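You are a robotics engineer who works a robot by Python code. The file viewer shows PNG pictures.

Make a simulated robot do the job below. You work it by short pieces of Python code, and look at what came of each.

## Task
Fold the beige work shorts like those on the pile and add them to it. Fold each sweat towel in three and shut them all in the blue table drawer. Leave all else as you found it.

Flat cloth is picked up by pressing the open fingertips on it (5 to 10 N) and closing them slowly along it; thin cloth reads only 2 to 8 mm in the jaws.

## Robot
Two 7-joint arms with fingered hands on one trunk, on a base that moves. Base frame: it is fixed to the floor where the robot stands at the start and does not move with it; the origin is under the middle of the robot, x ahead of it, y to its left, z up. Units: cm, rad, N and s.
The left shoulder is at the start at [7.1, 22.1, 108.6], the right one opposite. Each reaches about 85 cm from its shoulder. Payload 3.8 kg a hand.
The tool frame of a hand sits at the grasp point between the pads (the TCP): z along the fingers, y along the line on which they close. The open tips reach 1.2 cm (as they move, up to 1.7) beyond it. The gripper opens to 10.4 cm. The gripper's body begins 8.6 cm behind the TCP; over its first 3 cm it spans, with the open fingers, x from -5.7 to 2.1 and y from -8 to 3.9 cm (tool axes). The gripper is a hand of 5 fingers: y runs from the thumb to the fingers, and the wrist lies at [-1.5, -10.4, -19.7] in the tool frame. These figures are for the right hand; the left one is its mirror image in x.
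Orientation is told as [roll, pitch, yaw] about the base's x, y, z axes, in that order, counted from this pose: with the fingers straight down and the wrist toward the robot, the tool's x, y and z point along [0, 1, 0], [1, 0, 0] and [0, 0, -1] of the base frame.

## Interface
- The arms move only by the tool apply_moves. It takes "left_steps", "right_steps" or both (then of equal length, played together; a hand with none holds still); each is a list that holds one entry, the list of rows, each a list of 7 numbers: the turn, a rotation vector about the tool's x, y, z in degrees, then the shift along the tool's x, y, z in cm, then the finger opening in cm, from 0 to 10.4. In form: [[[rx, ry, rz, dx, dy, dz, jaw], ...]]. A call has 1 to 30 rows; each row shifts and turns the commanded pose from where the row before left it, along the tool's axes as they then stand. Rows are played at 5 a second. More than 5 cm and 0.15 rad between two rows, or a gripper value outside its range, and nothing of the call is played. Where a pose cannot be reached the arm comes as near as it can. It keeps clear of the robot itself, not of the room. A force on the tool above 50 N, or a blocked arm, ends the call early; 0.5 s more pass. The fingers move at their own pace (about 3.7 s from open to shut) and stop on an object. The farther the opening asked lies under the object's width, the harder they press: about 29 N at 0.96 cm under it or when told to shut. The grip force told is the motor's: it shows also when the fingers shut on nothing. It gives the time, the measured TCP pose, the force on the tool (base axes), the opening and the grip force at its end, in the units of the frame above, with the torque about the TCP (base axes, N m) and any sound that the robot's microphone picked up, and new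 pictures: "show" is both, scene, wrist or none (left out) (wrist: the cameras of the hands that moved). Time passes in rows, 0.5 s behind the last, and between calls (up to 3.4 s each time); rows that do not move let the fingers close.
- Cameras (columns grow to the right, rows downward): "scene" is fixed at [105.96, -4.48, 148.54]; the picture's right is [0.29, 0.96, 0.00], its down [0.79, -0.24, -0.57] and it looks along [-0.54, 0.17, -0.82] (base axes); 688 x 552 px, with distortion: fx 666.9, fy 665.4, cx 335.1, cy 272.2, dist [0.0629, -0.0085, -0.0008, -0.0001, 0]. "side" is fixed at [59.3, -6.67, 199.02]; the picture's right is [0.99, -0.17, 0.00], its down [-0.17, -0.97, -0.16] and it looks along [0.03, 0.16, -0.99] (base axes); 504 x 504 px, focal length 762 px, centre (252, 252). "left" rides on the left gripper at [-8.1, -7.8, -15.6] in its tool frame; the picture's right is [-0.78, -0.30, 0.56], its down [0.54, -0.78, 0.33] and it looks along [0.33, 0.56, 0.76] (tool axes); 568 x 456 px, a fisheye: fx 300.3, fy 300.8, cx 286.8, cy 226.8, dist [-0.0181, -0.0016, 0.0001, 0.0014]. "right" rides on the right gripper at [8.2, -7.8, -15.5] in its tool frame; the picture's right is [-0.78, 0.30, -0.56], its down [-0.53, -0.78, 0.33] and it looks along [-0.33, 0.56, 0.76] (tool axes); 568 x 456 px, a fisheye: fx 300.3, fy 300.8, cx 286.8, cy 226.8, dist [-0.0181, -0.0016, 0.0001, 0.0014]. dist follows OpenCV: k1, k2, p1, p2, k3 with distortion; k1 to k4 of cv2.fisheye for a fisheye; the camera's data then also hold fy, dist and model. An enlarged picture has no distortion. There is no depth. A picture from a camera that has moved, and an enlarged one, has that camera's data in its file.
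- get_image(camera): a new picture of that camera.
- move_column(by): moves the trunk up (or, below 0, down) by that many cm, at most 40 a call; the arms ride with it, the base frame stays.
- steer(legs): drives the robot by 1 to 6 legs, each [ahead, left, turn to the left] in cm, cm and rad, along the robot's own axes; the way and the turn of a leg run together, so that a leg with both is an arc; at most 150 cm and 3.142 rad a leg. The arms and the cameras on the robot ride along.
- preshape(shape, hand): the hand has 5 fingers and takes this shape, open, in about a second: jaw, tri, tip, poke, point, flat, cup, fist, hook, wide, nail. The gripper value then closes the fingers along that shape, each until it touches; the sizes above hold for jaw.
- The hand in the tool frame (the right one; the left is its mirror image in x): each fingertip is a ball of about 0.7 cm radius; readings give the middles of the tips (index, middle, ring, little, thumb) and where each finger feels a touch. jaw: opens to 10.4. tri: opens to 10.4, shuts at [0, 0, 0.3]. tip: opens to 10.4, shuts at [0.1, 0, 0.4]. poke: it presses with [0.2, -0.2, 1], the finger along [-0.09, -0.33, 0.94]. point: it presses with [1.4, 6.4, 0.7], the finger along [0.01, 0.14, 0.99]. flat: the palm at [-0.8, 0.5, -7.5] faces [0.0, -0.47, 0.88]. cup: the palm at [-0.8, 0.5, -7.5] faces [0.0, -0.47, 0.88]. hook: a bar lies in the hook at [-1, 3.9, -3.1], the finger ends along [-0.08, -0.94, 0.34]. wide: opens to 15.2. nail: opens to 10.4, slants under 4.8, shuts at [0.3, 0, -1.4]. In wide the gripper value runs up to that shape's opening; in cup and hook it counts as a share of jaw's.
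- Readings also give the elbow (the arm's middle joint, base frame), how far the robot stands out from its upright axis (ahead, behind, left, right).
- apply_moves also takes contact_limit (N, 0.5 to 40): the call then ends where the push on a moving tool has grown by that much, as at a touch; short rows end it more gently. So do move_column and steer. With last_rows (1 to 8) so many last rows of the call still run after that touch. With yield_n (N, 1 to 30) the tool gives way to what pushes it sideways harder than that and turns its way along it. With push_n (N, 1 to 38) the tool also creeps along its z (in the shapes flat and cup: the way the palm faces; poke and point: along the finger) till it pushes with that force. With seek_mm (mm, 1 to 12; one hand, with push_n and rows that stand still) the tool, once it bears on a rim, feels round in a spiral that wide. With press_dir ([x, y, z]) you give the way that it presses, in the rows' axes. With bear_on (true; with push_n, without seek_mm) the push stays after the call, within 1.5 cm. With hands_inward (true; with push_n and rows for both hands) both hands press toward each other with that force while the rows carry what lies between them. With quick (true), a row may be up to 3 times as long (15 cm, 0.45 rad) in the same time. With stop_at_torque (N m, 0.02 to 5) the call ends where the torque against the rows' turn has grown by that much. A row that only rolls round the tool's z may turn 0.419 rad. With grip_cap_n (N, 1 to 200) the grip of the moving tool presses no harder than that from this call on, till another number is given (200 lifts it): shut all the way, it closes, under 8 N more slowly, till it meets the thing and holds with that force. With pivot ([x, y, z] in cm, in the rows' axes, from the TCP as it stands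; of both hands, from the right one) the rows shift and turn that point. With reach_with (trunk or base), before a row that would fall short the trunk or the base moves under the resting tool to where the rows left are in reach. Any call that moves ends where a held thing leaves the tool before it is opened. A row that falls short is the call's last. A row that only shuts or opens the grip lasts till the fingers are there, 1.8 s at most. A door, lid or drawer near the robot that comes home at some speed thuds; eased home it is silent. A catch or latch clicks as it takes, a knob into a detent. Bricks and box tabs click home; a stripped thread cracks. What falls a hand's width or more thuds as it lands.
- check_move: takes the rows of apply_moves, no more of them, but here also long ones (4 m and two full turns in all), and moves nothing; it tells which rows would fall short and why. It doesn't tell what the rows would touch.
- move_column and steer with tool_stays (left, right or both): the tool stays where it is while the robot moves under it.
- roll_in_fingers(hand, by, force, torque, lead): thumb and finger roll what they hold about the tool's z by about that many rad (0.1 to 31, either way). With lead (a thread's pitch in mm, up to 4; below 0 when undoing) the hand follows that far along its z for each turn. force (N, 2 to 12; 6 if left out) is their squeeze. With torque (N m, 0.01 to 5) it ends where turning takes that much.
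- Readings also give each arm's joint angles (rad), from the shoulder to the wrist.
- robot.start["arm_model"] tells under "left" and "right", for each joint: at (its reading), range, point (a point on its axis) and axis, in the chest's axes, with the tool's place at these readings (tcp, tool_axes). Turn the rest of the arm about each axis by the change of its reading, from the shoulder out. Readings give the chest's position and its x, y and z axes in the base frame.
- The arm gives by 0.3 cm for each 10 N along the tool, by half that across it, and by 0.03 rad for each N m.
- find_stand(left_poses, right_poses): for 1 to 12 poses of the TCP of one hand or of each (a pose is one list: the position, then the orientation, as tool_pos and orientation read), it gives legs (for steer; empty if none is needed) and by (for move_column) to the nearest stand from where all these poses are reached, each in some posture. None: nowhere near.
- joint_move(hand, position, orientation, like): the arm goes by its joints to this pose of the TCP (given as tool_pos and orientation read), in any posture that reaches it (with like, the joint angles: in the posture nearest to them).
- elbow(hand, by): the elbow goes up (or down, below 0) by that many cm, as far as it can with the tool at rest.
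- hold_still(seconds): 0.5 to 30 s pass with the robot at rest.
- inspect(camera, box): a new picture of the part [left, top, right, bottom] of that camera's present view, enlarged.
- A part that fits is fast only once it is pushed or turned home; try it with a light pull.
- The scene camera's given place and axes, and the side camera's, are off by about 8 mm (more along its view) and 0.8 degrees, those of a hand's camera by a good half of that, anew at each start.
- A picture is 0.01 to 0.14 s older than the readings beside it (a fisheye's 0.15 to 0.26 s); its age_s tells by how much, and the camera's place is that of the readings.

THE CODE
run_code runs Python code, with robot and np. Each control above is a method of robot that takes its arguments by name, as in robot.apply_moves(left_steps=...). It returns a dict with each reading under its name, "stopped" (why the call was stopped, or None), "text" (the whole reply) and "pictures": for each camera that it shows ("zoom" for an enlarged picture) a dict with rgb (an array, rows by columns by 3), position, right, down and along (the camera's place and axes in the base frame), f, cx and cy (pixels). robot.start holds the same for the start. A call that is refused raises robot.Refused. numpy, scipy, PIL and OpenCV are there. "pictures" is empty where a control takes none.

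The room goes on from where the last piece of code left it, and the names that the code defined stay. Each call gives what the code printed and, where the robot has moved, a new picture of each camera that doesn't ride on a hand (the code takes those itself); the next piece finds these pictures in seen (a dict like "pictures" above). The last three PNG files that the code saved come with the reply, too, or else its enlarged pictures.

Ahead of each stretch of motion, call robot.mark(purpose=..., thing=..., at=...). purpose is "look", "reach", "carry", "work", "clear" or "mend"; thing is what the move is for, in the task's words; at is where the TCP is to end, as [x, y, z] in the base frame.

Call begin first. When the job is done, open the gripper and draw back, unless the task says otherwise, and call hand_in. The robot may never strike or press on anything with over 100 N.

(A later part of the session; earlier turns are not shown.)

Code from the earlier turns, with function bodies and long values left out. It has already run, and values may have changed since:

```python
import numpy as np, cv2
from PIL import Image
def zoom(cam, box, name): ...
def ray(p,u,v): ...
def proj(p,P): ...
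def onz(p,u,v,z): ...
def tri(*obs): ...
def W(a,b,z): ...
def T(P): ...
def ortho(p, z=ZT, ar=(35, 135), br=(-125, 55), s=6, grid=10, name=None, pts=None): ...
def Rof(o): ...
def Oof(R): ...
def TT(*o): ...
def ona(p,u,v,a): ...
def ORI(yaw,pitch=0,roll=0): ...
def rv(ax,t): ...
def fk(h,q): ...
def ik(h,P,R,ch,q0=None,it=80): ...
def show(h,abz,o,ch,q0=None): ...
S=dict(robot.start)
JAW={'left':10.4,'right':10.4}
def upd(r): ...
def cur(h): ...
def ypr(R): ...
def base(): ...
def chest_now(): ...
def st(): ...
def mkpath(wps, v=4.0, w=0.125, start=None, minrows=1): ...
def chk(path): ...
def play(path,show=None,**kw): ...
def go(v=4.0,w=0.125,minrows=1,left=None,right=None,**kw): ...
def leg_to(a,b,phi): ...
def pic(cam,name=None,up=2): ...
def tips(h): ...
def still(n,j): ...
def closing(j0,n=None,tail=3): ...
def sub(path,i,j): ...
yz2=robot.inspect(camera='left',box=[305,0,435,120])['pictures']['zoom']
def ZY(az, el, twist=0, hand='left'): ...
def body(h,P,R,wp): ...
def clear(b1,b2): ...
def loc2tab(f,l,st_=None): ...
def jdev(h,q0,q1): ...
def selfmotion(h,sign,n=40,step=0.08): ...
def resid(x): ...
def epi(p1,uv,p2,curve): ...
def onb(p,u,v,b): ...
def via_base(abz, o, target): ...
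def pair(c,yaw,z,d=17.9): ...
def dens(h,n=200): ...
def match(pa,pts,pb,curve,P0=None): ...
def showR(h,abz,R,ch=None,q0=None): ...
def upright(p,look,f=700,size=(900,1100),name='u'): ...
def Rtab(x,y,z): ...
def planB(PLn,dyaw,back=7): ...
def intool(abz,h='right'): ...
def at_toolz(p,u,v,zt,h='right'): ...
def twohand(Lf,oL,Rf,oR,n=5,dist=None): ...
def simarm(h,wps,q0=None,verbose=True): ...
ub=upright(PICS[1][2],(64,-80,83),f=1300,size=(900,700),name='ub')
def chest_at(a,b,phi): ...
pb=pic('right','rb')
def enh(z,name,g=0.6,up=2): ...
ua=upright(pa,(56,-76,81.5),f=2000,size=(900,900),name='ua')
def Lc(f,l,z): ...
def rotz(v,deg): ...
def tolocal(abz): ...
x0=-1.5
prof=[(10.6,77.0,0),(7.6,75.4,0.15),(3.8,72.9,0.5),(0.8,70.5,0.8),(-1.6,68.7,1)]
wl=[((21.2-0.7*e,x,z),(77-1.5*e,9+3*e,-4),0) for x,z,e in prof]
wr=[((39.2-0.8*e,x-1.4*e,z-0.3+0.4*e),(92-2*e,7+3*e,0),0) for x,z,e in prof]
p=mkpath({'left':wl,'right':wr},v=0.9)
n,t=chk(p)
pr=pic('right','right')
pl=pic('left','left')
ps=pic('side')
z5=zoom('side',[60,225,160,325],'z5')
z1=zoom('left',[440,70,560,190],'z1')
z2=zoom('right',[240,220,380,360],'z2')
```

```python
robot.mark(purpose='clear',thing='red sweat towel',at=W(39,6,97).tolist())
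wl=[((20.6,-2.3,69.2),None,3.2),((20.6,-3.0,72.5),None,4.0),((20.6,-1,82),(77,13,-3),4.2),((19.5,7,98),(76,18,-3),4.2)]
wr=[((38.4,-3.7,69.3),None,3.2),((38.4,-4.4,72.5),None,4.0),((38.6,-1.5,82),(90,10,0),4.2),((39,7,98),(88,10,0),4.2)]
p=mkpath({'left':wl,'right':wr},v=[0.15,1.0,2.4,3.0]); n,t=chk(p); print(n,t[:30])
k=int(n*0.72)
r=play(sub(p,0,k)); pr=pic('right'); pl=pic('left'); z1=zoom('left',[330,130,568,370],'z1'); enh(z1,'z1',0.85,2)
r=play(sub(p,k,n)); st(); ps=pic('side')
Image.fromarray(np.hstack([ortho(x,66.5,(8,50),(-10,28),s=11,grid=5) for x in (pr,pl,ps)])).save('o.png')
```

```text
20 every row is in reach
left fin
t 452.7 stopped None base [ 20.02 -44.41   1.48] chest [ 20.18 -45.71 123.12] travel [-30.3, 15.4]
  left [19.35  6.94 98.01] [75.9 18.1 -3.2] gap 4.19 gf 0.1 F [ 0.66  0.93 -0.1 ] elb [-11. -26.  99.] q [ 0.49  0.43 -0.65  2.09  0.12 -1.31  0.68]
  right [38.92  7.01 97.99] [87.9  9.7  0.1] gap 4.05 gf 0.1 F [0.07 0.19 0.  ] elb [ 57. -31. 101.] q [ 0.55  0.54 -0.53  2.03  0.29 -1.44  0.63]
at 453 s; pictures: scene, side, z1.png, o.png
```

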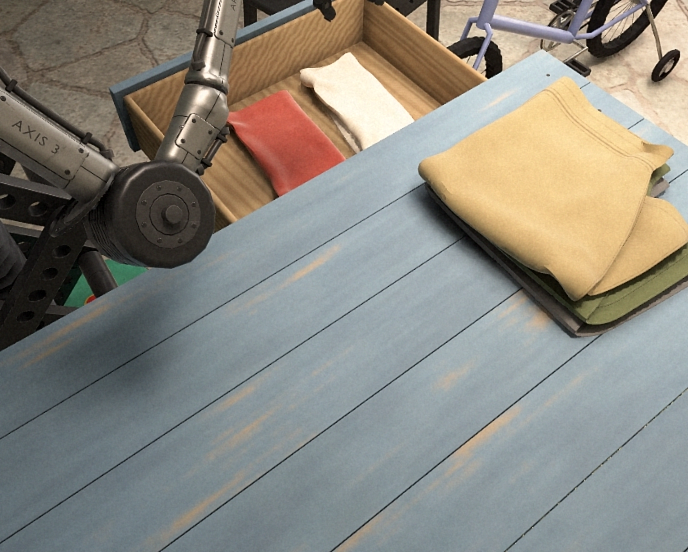

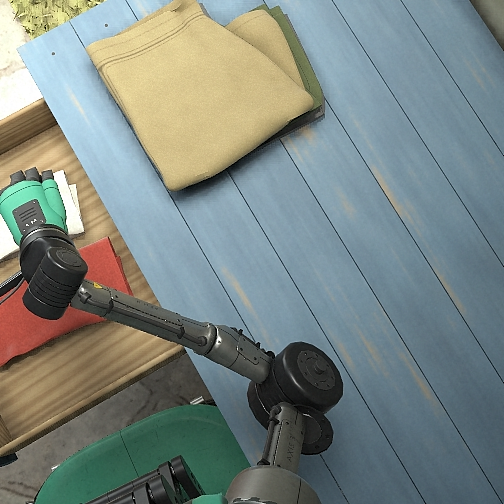

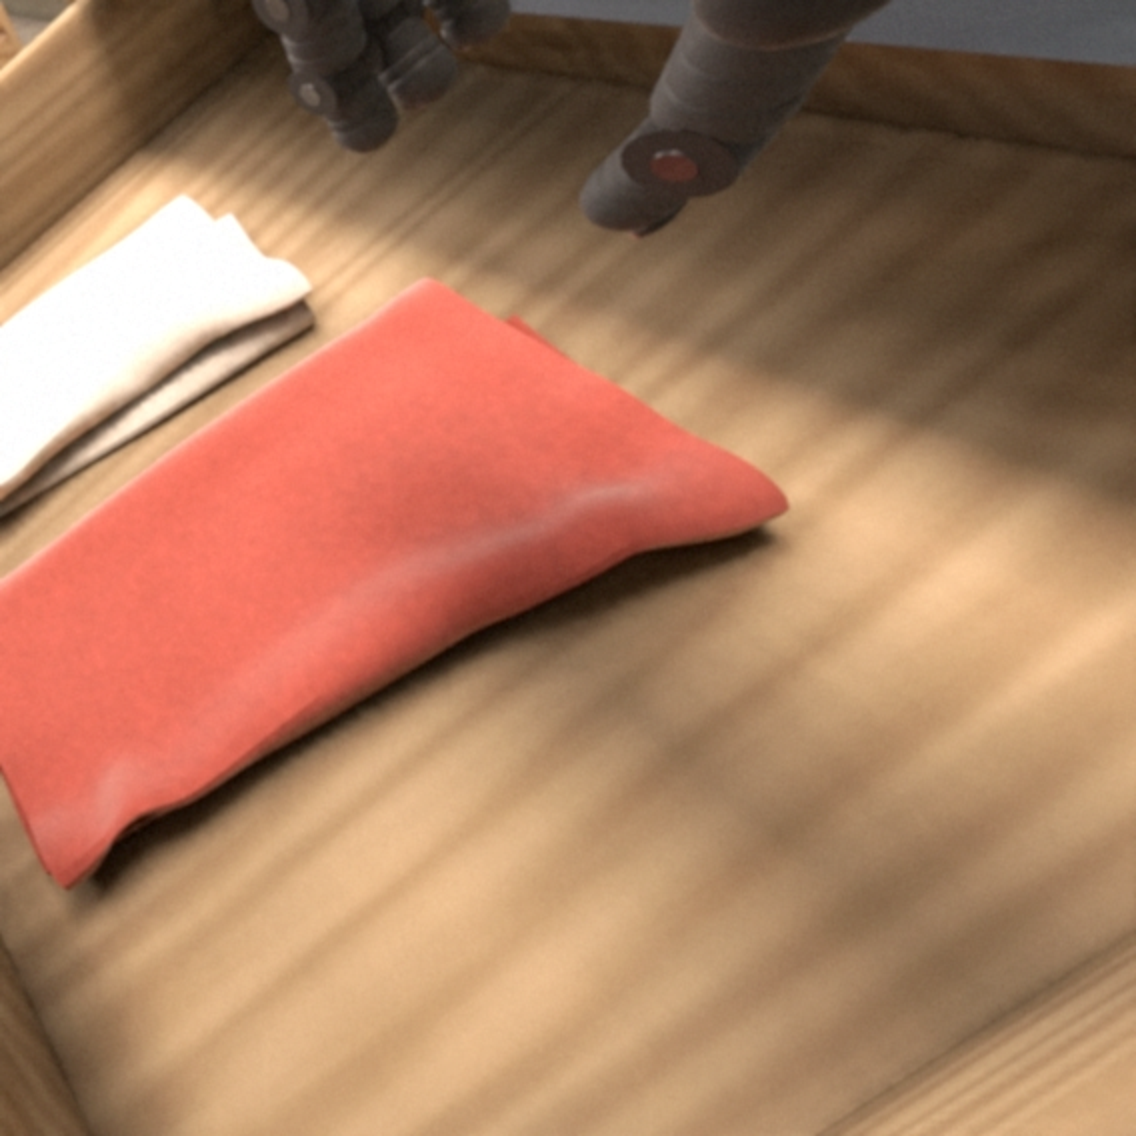

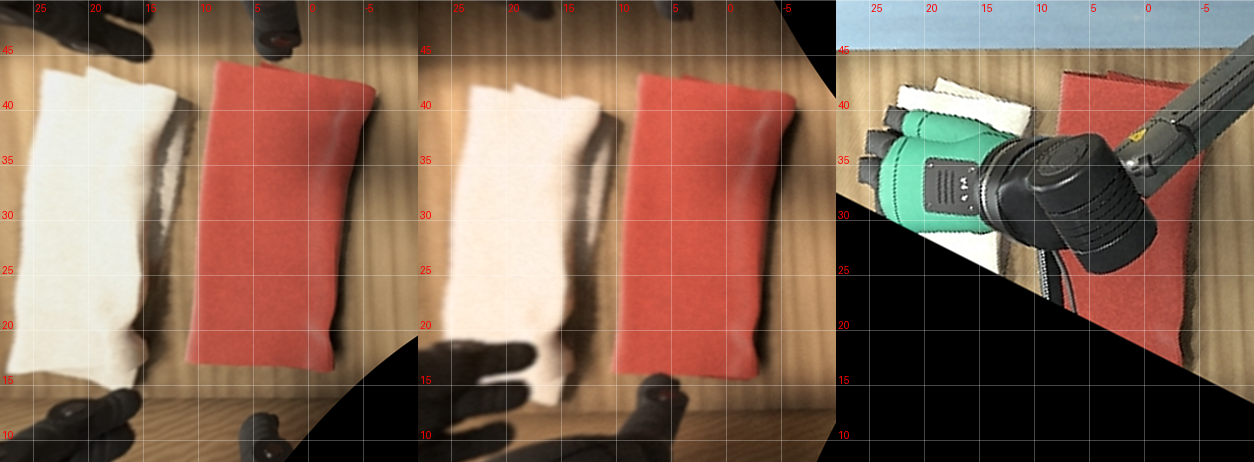

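```python
import inspect as _i
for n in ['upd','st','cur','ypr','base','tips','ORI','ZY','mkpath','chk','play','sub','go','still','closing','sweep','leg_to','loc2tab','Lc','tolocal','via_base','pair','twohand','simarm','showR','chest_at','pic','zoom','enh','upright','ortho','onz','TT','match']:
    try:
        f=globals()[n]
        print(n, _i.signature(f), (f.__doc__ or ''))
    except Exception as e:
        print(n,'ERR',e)
st()
print(JAW)
ps=pic('side','side0'); pc=pic('scene','scene0')
```

```text
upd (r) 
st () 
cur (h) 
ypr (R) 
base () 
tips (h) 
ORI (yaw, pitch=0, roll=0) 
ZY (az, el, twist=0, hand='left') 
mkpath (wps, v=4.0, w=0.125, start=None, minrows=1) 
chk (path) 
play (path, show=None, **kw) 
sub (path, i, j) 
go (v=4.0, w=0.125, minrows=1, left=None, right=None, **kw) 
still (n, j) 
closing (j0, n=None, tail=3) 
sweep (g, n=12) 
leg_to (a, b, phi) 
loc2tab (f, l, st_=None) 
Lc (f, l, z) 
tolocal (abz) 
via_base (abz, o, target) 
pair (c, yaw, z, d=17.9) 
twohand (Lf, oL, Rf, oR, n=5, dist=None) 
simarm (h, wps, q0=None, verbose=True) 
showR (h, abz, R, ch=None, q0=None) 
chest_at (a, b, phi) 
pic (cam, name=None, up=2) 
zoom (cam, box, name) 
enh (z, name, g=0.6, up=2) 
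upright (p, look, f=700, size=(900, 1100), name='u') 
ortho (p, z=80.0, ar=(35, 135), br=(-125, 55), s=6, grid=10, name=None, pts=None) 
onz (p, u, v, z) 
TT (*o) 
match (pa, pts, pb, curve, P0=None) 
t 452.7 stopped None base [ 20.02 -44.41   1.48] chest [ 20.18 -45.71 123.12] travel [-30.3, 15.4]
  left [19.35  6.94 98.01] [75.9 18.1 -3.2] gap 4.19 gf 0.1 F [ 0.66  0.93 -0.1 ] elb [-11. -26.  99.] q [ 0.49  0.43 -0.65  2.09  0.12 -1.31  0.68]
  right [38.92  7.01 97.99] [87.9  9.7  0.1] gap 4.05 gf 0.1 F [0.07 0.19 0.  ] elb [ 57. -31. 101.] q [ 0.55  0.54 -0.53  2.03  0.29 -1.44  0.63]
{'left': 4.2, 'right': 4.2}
at 453 s; pictures: side0.png, scene0.png
```

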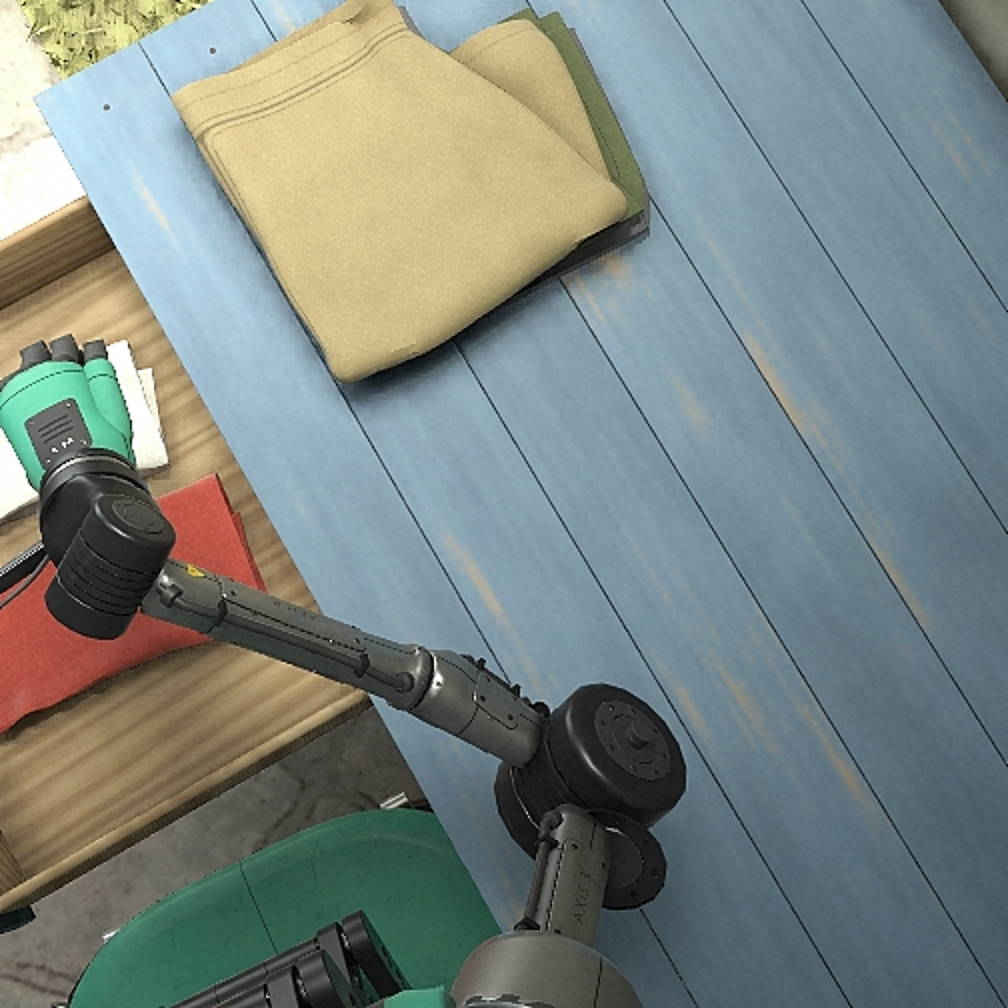

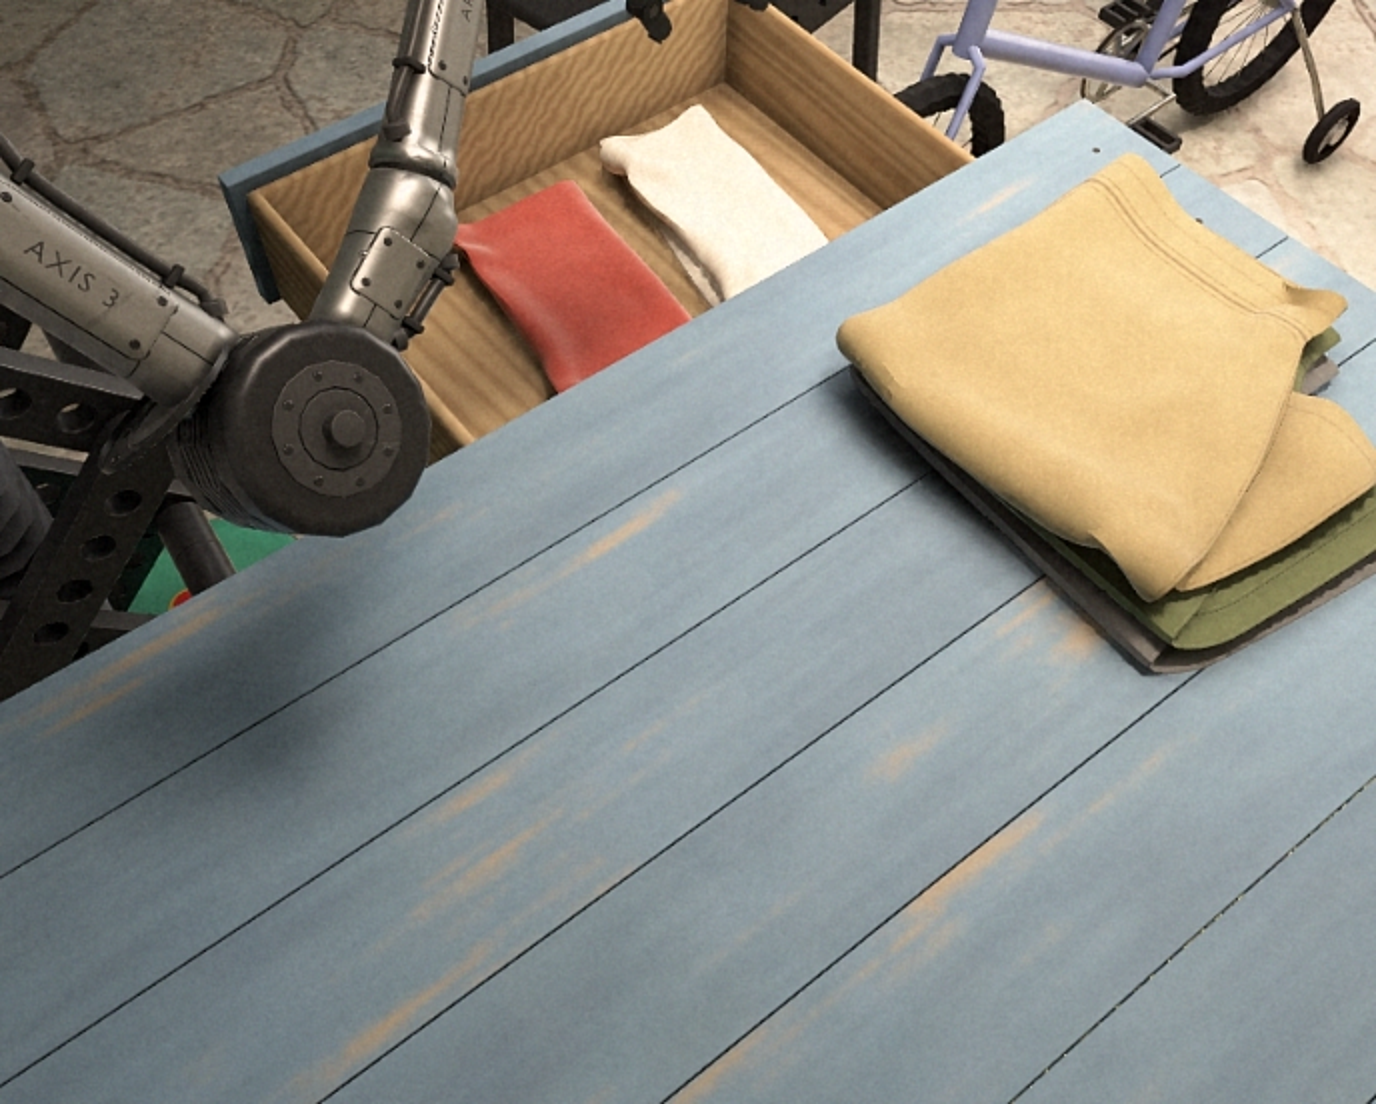

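```python
import types
pics=[k for k,v in globals().items() if isinstance(v,dict) and 'rgb' in v]
for k in pics:
    p=globals()[k]
    print(k, np.round(T(np.array(p['position'])),1), np.round(p['along'],2), p['rgb'].shape, end=' | ')
print()
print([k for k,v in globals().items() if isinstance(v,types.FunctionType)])
import dis
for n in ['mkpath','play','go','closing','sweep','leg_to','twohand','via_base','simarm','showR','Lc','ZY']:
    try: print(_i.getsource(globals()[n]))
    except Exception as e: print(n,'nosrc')
import os
print(os.getcwd(), len(os.listdir('.')))
```

```text
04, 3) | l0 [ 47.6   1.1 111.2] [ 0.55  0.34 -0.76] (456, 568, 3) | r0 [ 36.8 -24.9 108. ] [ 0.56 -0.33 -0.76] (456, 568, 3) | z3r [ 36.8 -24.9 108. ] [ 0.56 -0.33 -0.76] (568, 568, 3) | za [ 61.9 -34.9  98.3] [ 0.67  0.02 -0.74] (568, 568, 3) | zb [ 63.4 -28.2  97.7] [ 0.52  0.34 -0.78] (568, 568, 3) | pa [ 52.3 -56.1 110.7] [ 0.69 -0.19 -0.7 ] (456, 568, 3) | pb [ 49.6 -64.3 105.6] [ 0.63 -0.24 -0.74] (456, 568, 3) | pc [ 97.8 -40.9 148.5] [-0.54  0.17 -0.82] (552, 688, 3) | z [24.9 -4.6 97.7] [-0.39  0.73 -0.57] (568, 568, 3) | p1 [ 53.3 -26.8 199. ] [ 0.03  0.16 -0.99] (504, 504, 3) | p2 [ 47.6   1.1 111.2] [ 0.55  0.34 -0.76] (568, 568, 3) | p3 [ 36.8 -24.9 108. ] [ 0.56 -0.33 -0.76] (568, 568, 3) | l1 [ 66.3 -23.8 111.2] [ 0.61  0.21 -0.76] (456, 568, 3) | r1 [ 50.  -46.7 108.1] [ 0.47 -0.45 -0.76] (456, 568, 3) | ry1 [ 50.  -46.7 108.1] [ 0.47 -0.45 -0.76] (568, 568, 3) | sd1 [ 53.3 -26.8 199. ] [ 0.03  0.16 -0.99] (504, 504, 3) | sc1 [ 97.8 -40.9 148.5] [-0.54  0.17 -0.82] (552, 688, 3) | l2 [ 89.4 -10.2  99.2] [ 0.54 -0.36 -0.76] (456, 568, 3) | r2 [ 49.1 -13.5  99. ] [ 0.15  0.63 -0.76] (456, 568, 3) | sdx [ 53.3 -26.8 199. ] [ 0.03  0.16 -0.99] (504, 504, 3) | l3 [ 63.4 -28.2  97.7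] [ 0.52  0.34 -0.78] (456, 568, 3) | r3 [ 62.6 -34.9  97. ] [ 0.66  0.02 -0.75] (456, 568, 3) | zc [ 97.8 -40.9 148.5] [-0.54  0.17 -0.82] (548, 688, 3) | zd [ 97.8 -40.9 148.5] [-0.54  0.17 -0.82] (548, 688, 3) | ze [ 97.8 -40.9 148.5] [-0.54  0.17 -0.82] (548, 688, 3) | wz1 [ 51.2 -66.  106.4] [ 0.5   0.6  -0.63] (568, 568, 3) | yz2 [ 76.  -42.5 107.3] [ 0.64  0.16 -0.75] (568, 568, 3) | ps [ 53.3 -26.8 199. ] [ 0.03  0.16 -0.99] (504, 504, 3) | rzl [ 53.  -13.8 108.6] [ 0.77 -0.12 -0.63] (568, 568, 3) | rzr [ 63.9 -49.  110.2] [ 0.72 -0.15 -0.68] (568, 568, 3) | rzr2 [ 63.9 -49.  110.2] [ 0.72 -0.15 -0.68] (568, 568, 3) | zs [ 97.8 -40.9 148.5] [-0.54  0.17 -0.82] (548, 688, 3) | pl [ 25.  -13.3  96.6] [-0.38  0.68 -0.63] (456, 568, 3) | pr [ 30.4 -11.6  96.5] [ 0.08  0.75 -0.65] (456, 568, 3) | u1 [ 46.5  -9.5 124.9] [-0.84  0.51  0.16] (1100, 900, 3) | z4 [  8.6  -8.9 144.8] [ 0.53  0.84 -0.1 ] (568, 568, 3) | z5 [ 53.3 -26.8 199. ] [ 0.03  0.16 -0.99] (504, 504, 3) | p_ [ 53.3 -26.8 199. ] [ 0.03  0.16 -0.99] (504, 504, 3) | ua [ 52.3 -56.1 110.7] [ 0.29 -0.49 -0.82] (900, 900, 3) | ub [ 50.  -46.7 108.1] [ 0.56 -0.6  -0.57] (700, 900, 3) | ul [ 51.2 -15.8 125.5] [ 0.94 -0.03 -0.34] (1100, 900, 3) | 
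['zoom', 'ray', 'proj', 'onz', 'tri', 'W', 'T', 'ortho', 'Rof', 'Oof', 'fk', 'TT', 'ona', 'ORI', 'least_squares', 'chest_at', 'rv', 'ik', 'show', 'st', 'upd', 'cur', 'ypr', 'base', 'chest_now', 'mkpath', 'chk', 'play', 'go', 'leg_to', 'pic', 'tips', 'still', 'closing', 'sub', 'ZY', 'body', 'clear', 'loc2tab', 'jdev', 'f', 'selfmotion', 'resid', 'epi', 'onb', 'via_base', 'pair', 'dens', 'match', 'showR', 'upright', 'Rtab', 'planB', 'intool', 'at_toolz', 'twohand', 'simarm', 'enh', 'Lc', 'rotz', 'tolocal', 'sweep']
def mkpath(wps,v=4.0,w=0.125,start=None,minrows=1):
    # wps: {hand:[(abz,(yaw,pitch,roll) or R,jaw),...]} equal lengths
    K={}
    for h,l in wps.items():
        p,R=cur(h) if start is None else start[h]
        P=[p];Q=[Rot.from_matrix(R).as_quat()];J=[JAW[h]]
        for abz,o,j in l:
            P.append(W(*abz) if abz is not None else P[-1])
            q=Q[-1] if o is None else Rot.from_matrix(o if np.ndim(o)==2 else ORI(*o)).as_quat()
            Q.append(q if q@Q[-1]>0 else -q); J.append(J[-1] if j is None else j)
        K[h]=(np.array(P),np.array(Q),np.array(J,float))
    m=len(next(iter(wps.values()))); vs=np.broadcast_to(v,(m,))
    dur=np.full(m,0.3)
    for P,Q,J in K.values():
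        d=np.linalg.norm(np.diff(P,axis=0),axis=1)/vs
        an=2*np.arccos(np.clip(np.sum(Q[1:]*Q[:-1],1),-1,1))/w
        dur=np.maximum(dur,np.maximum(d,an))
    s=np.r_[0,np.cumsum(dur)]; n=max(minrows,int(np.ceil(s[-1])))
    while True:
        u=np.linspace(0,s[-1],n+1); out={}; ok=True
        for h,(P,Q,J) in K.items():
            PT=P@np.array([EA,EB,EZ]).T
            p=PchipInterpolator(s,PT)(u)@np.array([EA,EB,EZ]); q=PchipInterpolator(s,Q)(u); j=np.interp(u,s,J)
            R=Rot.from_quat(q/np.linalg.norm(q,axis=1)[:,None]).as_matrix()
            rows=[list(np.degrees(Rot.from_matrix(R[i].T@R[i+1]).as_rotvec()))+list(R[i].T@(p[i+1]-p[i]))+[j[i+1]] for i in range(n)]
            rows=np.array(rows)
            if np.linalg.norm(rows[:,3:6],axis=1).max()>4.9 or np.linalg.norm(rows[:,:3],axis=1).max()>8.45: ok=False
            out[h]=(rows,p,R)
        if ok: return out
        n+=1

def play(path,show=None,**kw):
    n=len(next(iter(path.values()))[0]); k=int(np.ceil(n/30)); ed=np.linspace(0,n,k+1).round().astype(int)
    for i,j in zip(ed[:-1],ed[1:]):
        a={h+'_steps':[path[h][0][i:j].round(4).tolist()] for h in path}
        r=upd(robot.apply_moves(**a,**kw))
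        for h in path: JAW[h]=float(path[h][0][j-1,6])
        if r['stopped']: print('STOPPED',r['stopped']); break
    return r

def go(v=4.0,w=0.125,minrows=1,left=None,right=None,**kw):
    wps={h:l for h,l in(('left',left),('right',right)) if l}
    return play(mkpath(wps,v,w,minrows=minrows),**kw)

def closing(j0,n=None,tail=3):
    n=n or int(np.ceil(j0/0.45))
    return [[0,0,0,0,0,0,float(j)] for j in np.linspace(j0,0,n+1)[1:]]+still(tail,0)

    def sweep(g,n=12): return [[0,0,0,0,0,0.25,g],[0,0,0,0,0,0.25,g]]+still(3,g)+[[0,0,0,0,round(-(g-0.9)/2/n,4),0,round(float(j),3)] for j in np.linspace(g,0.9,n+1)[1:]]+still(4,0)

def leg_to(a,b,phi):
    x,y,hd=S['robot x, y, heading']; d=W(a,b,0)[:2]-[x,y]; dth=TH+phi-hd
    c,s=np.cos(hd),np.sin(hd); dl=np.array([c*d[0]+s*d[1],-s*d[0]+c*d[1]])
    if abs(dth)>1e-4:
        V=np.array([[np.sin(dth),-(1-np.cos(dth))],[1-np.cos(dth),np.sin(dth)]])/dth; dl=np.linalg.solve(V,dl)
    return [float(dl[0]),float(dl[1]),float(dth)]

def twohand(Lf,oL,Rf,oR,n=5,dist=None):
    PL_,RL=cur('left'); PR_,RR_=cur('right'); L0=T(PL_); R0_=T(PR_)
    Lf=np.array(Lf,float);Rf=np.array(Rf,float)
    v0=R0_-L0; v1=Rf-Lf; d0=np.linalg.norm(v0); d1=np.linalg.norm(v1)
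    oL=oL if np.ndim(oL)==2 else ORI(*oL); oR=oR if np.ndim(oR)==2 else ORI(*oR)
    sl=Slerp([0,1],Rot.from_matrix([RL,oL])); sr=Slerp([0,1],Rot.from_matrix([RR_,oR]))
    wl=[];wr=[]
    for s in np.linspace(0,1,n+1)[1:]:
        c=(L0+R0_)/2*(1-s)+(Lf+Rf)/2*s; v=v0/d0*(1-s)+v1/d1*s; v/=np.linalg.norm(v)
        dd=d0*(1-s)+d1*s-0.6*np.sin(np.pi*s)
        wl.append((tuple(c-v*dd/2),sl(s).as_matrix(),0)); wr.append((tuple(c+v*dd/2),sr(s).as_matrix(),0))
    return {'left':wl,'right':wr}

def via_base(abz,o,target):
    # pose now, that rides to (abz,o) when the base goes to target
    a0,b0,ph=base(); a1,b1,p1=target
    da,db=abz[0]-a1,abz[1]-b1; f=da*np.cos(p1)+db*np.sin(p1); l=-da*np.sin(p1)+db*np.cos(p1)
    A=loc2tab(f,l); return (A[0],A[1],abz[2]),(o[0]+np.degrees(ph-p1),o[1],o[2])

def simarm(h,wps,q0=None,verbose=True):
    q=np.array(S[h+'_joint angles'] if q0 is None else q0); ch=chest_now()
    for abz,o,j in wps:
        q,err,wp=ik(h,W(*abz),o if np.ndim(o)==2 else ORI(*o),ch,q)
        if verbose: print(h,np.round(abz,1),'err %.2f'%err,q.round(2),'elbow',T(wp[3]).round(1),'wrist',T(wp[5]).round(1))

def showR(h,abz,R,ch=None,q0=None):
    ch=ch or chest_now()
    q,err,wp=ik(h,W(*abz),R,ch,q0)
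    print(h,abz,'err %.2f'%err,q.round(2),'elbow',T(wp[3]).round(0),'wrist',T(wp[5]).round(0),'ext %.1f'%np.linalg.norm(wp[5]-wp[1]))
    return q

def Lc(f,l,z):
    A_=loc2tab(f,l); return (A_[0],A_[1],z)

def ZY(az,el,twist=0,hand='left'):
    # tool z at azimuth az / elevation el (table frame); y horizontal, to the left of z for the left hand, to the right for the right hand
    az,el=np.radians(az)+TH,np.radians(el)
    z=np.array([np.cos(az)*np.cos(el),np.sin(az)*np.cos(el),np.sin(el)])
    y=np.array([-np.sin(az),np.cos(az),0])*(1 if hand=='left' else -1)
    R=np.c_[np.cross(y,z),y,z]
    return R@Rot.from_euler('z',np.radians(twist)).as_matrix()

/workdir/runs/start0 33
at 453 s; pictures: none, as the robot has not moved
```

```python
from PIL import Image
for k in pics:
    p=globals()[k]
    if T(np.array(p['position']))[1]<-40 and p['along'][2]<-0.5 and p['along'][0]>0: print(k, np.round(T(np.array(p['position'])),1), np.round(p['along'],2), p['rgb'].shape, p.get('f'))
Image.fromarray(ua['rgb']).save('ua.png')
Image.fromarray(ub['rgb']).save('ub.png')
Image.fromarray(pb['rgb']).resize((1136,912),Image.LANCZOS).save('pb.png')
```

```text
pa [ 52.3 -56.1 110.7] [ 0.69 -0.19 -0.7 ] (456, 568, 3) 300.3
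pb [ 49.6 -64.3 105.6] [ 0.63 -0.24 -0.74] (456, 568, 3) 300.3
r1 [ 50.  -46.7 108.1] [ 0.47 -0.45 -0.76] (456, 568, 3) 300.3
ry1 [ 50.  -46.7 108.1] [ 0.47 -0.45 -0.76] (568, 568, 3) 936.2
wz1 [ 51.2 -66.  106.4] [ 0.5   0.6  -0.63] (568, 568, 3) 1585.2
yz2 [ 76.  -42.5 107.3] [ 0.64  0.16 -0.75] (568, 568, 3) 793.1
rzr [ 63.9 -49.  110.2] [ 0.72 -0.15 -0.68] (568, 568, 3) 749.2
rzr2 [ 63.9 -49.  110.2] [ 0.72 -0.15 -0.68] (568, 568, 3) 447.4
ua [ 52.3 -56.1 110.7] [ 0.29 -0.49 -0.82] (900, 900, 3) 2000
ub [ 50.  -46.7 108.1] [ 0.56 -0.6  -0.57] (700, 900, 3) 1300
at 453 s; pictures: ua.png, ub.png, pb.png
```

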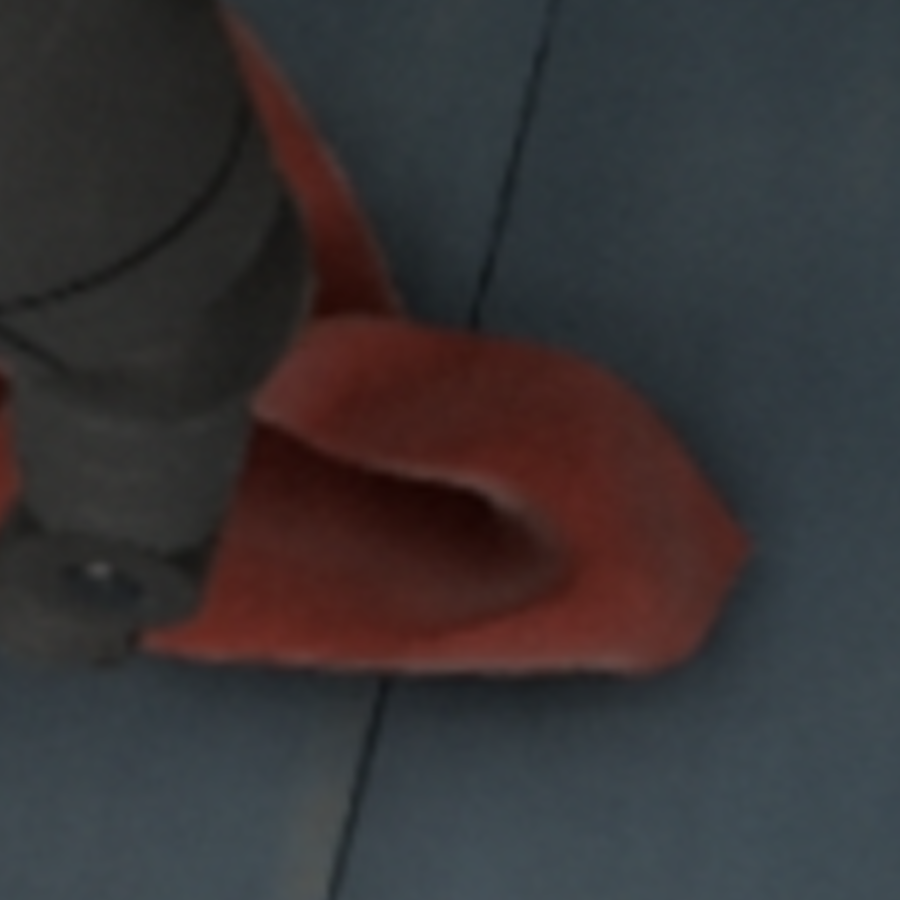

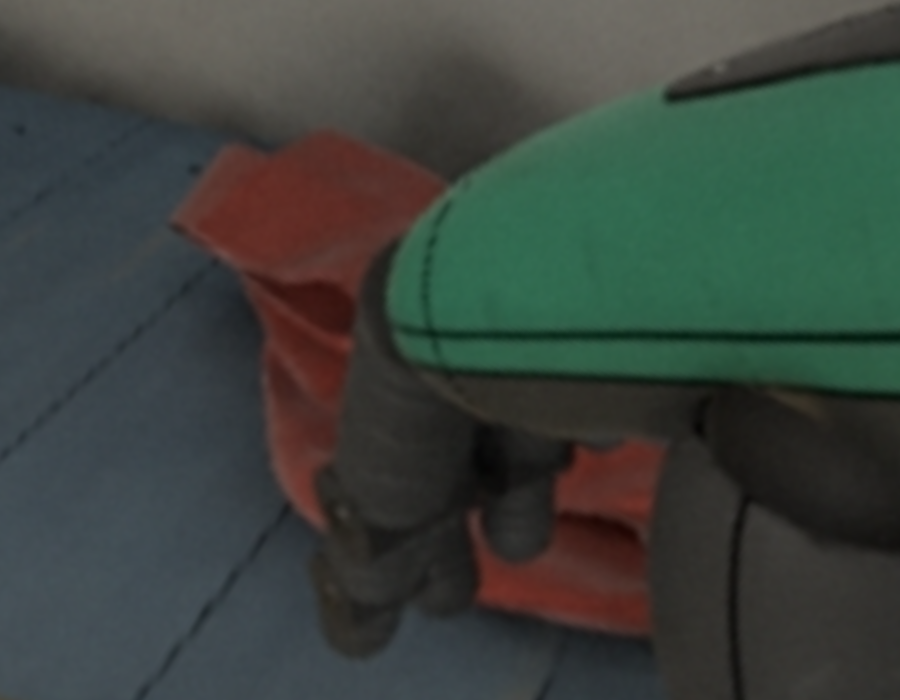

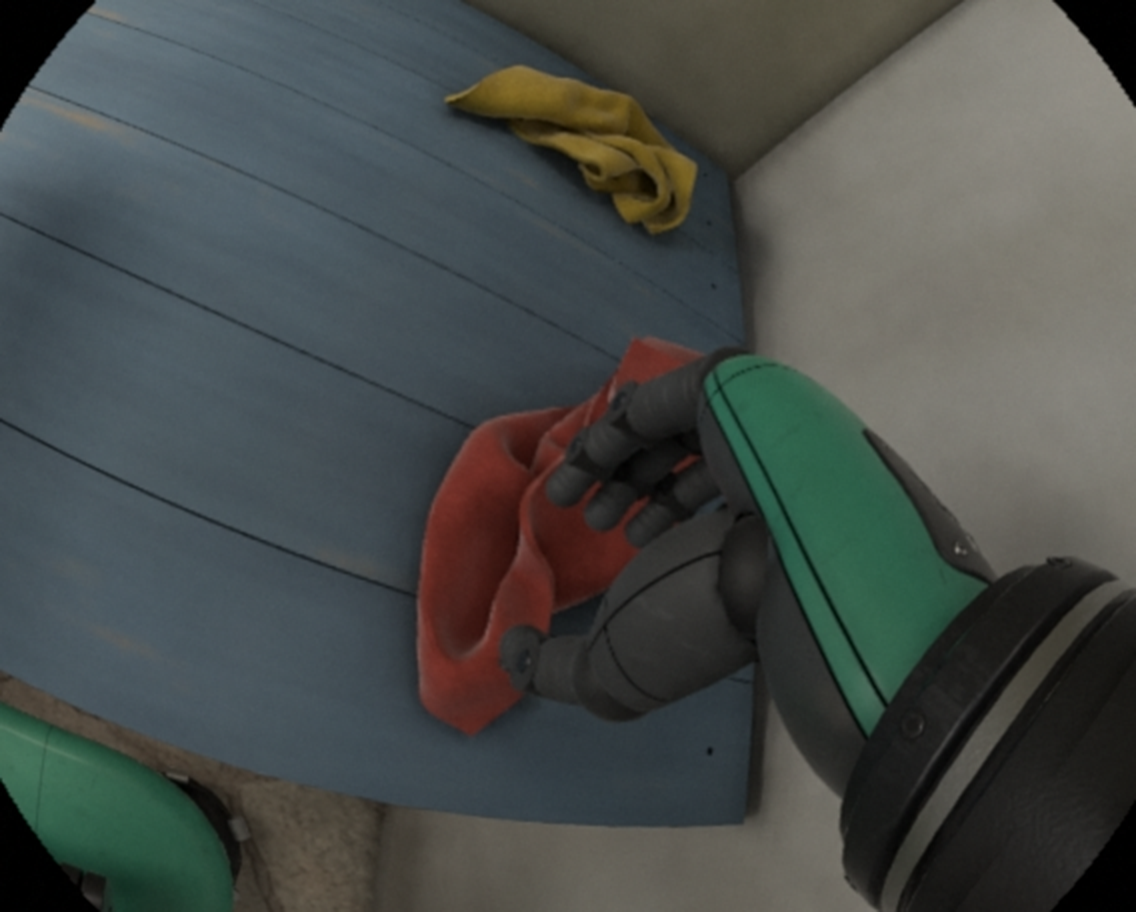

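```python
Image.fromarray(yz2['rgb']).resize((1136,1136),Image.LANCZOS).save('y1.png')
u_=upright(pb,(99,-74,81),f=1800,size=(1100,700),name='y2')
_=ortho(yz2,81,(80,118),(-96,-52),s=22,grid=5,name='y3')
for k in ['left_joint angles','right_joint angles','left_elbow','right_elbow']: print(k,S.get(k))
print(list(S.keys()))
print(robot.start['arm_model']['right'])
```

```text
left_joint angles [0.492, 0.431, -0.651, 2.093, 0.115, -1.307, 0.679]
right_joint angles [0.55, 0.536, -0.527, 2.033, 0.288, -1.443, 0.63]
left_elbow [-1.3, -27.79, 98.99]
right_elbow [64.42, -8.8, 101.21]
['stopped', 'text', 'time_s', 'left_tool_pos', 'left_orientation', 'left_ft_force', 'left_ft_torque', 'left_finger_gap', 'left_finger_force', 'left_shape', 'left_fingertips', 'left_joint angles', 'left_elbow', 'right_tool_pos', 'right_orientation', 'right_ft_force', 'right_ft_torque', 'right_finger_gap', 'right_finger_force', 'right_shape', 'right_fingertips', 'right_joint angles', 'right_elbow', 'trunk travel left (down, up)', 'robot x, y, heading', 'stands out', 'chest position', 'chest axes', 'pictures', 'arm_model', "left joints allow a turn about the tool's z of", "right joints allow a turn about the tool's z of", 'left_mean force', 'right_mean force', 'cut short', 'right hand out of reach, approached as far as the arm can', 'left_touch', 'right_touch', 'stopped in row 3 (right hand)']
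{'at': [1.01927, 0.88052, -0.60022, 2.20295, 0.80407, -1.69855, 0.85888], 'range': [[-1.15192, 2.96706], [-0.40143, 2.56563], [-2.56563, 2.56563], [0.03491, 2.51327], [-2.86234, 2.86234], [-2.00713, 2.00713], [-3.00197, 3.00197]], 'point': [[3.96, -15.21, 0.02], [3.96, -22.11, 0.02], [8.72, -28.87, -2.9], [22.18, -43.56, -8.31], [28.32, -36.95, -2.19], [35.62, -20.32, 10.75], [39.81, -20.32, 7.19]], 'axis': [[0.0, -1.0, 0.0], [-0.5237, 0.0, -0.8519], [0.5425, -0.771, -0.3335], [-0.2463, -0.5255, 0.8144], [0.3273, 0.7458, 0.5802], [0.4861, -0.6595, 0.5734], [0.7619, -0.0014, -0.6476]], 'slides': [False, False, False, False, False, False, False], 'tcp': [50.13, -18.82, -6.2], 'tool_axes': [[0.0064, 1.0, 0.0054], [0.9758, -0.0075, 0.2187], [0.2188, 0.0039, -0.9758]]}
at 453 s; pictures: y1.png, y2.png, y3.png
```

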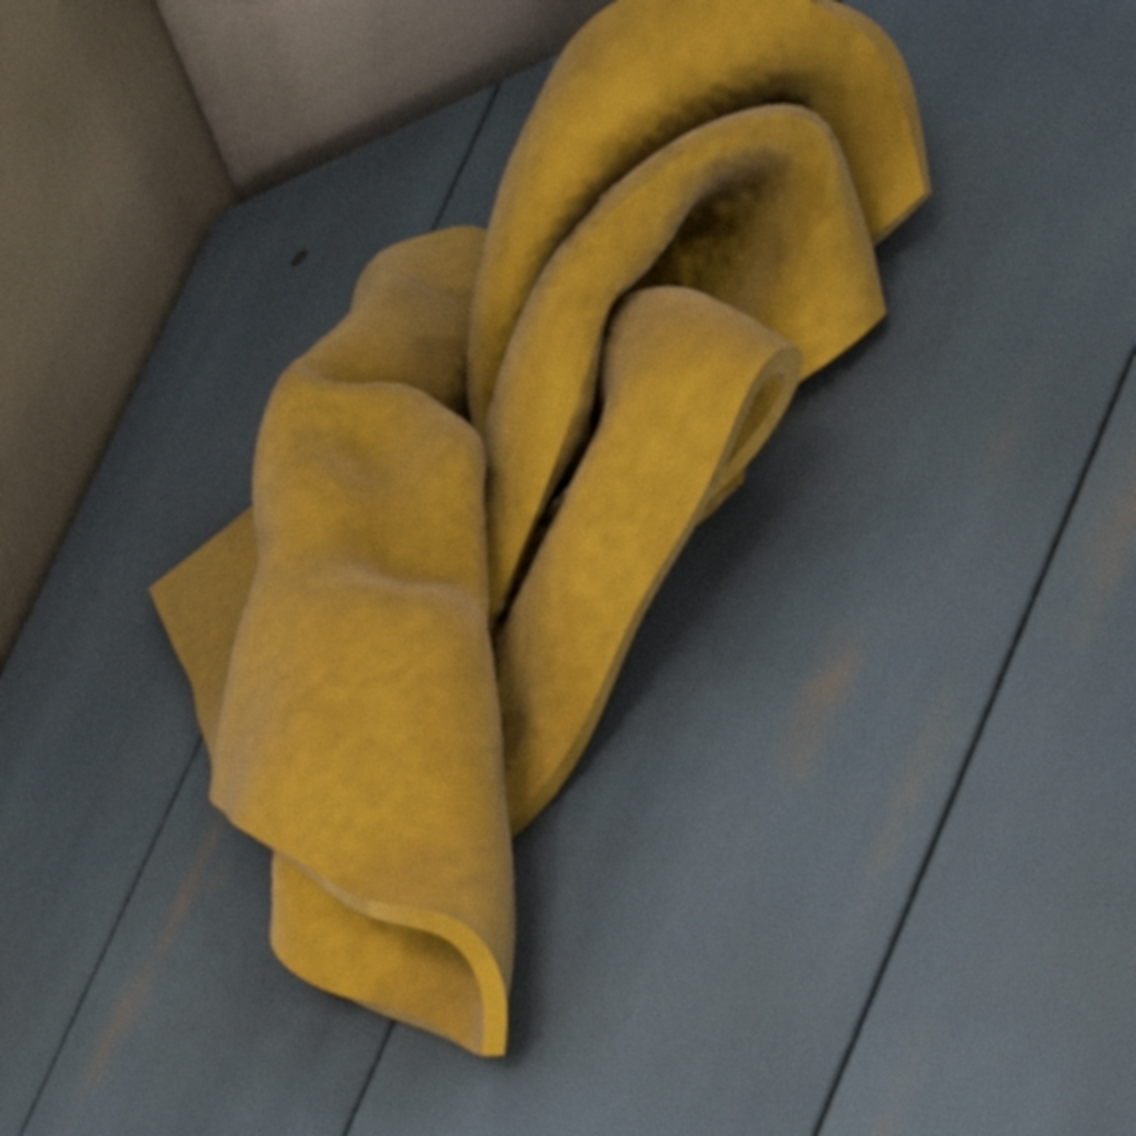

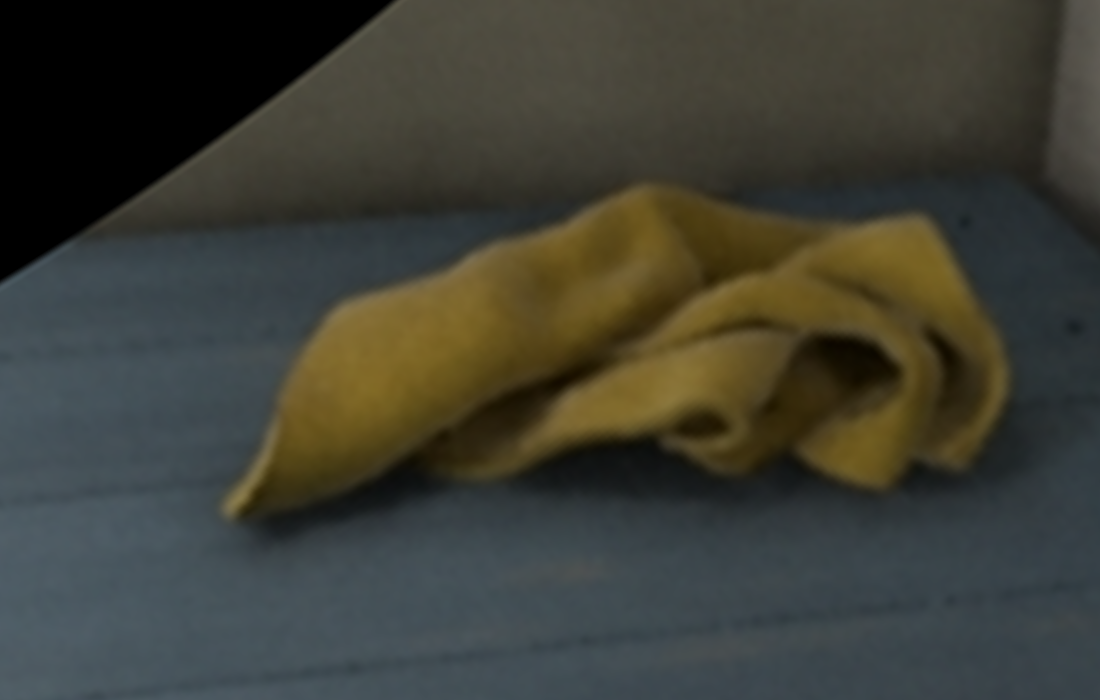

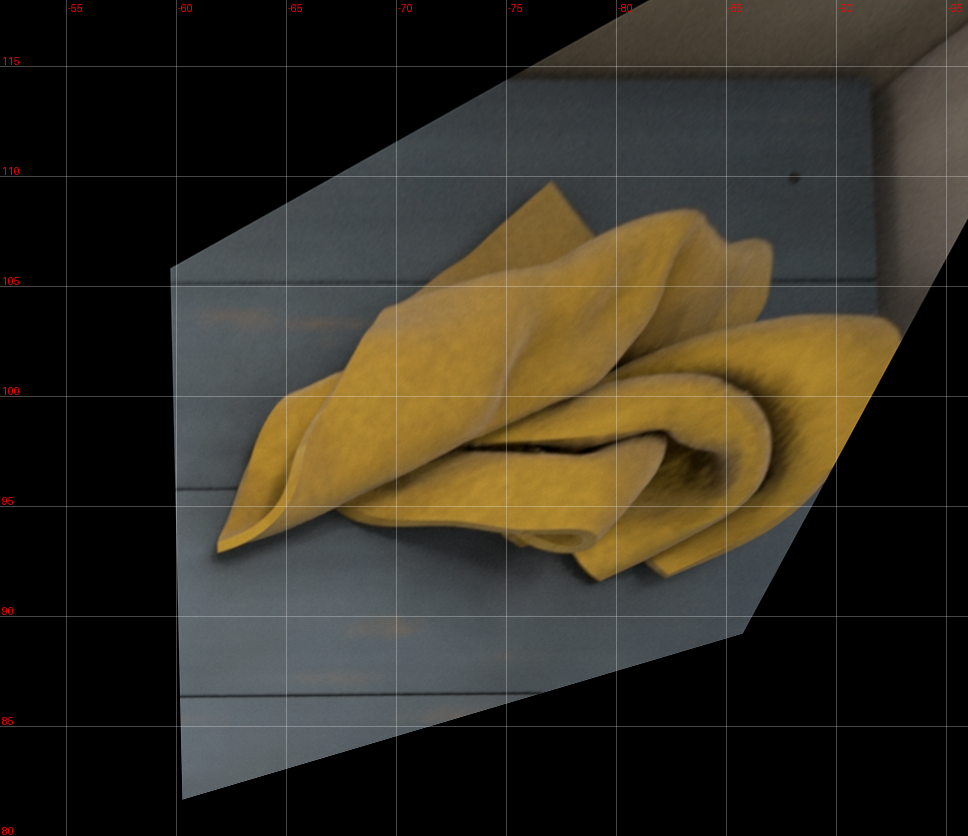

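```python
tgt=(20.5,-45,0.28)
ch=chest_at(*tgt)
print(T(ch[0]))
# where do the hands ride to
for h in('left','right'):
    P,R=cur(h); l=tolocal(T(P)); print(h,'local',np.round(l,1), 'rides to',np.round(loc2tab(l[0],l[1],tgt),1), 'yaw',ypr(R)[0]+np.degrees(0.28-base()[2]))
q=np.array(S['right_joint angles'])
for abz,o in [((76,-43,98),(19,10,0)),((82,-52,98),(19,10,0)),((88,-60,94),(20,10,0)),((93,-63,88),(20,10,0)),((94.3,-64,81.5),(20,10,0)),((92,-63,95),(20,20,0)),((88,-58,110),(18,35,0)),((85,-40,130),(16,50,0))]:
    q=showR('right',abz,ORI(*o),ch,q)
print(robot.find_stand(right_poses=[list(W(94.3,-64,81.5))+list(Oof(ORI(20,10,0)))])['text'] if True else '')
```

```text
[ 19.35 -45.61 123.12]
left local [51.1  5.1 98. ] rides to [ 68.2 -26. ] yaw 6.858585686735822
right local [ 52.8 -14.4  98. ] rides to [ 75.3 -44.3] yaw 18.85858568673582
right (76, -43, 98) err 0.00 [ 0.58  0.5  -0.55  1.99  0.27 -1.44  0.63] elbow [ 47. -74. 101.] wrist [ 64. -49. 116.] ext 38.9
right (82, -52, 98) err 0.00 [ 0.55  0.67 -0.38  1.87  0.49 -1.27  0.46] elbow [ 47. -79. 103.] wrist [ 70. -58. 116.] ext 41.7
right (88, -60, 94) err 0.01 [ 0.55  0.74 -0.31  1.59  0.68 -1.04  0.21] elbow [ 47. -81. 105.] wrist [ 76. -66. 112.] ext 47.7
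right (93, -63, 88) err 0.00 [ 0.66  0.66 -0.36  1.22  0.76 -0.84 -0.02] elbow [ 49. -78. 105.] wrist [ 81. -69. 106.] ext 54.3
right (94.3, -64, 81.5) err 0.01 [ 0.7   0.58 -0.39  0.94  0.84 -0.67 -0.21] elbow [ 50. -75. 104.] wrist [ 82. -70.  99.] ext 57.9
right (92, -63, 95) err 0.01 [ 0.53  0.77 -0.27  1.49  0.74 -0.79  0.1 ] elbow [ 46. -81. 105.] wrist [ 77. -70. 110.] ext 49.6
right (88, -58, 110) err 0.00 [ 0.48  0.79 -0.15  1.93  0.5  -0.92  0.41] elbow [ 46. -82. 105.] wrist [ 70. -66. 120.] ext 40.4
right (85, -40, 130) err 0.00 [ 1.07  0.36 -0.5   1.88  0.04 -1.27  0.59] elbow [ 56. -68. 110.] wrist [ 64. -47. 135.] ext 41.4
legs: [[-7.5, -7.5, 0.0]]
by: 0.0
at 453 s; pictures: scene, side
```

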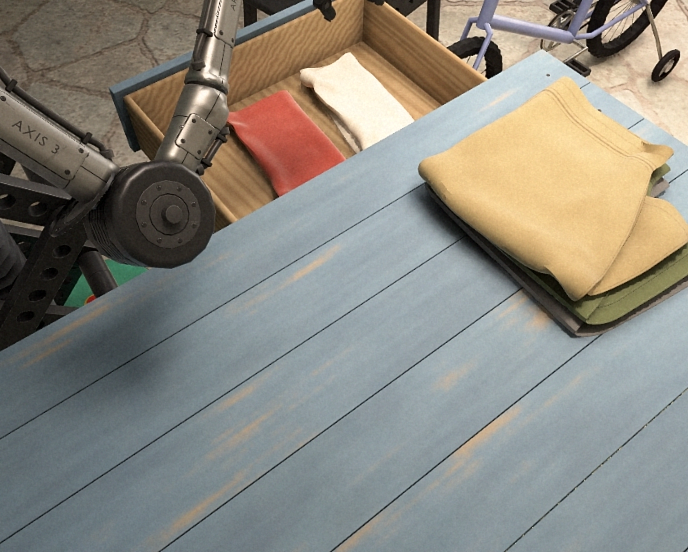

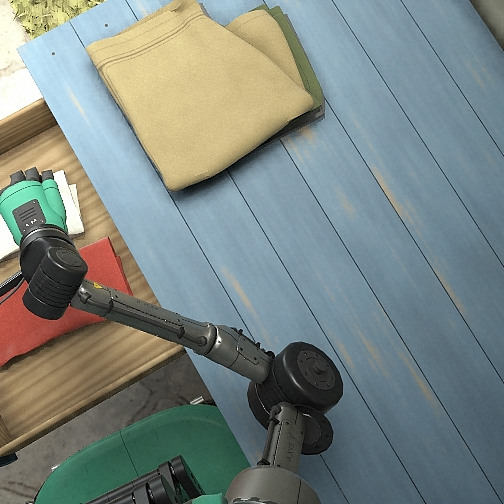

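```python
robot.mark(purpose='reach',thing='yellow sweat towel',at=list(W(94.3,-64,82)))
r=upd(robot.steer(legs=[leg_to(20.5,-45,0.28)])); st()
pr_a=pic('right','ra'); pl_a=pic('left','la')
```

```text
t 456.0 stopped None base [ 20.82 -44.94   0.28] chest [ 19.72 -45.55 123.12] travel [-30.2, 15.4]
  left [ 68.81 -26.29  98.01] [ 6.5 18.2 -3.2] gap 4.19 gf 0.0 F [ 0.89  0.1  -0.3 ] elb [28. -9. 99.] q [ 0.49  0.43 -0.65  2.09  0.11 -1.31  0.68]
  right [ 75.71 -44.59  97.98] [18.4  9.9  0.1] gap 4.05 gf 0.1 F [ 0.47 -0.17  0.  ] elb [ 47. -75. 101.] q [ 0.55  0.54 -0.53  2.04  0.29 -1.44  0.63]
at 456 s; pictures: scene, side, ra.png, la.png
```

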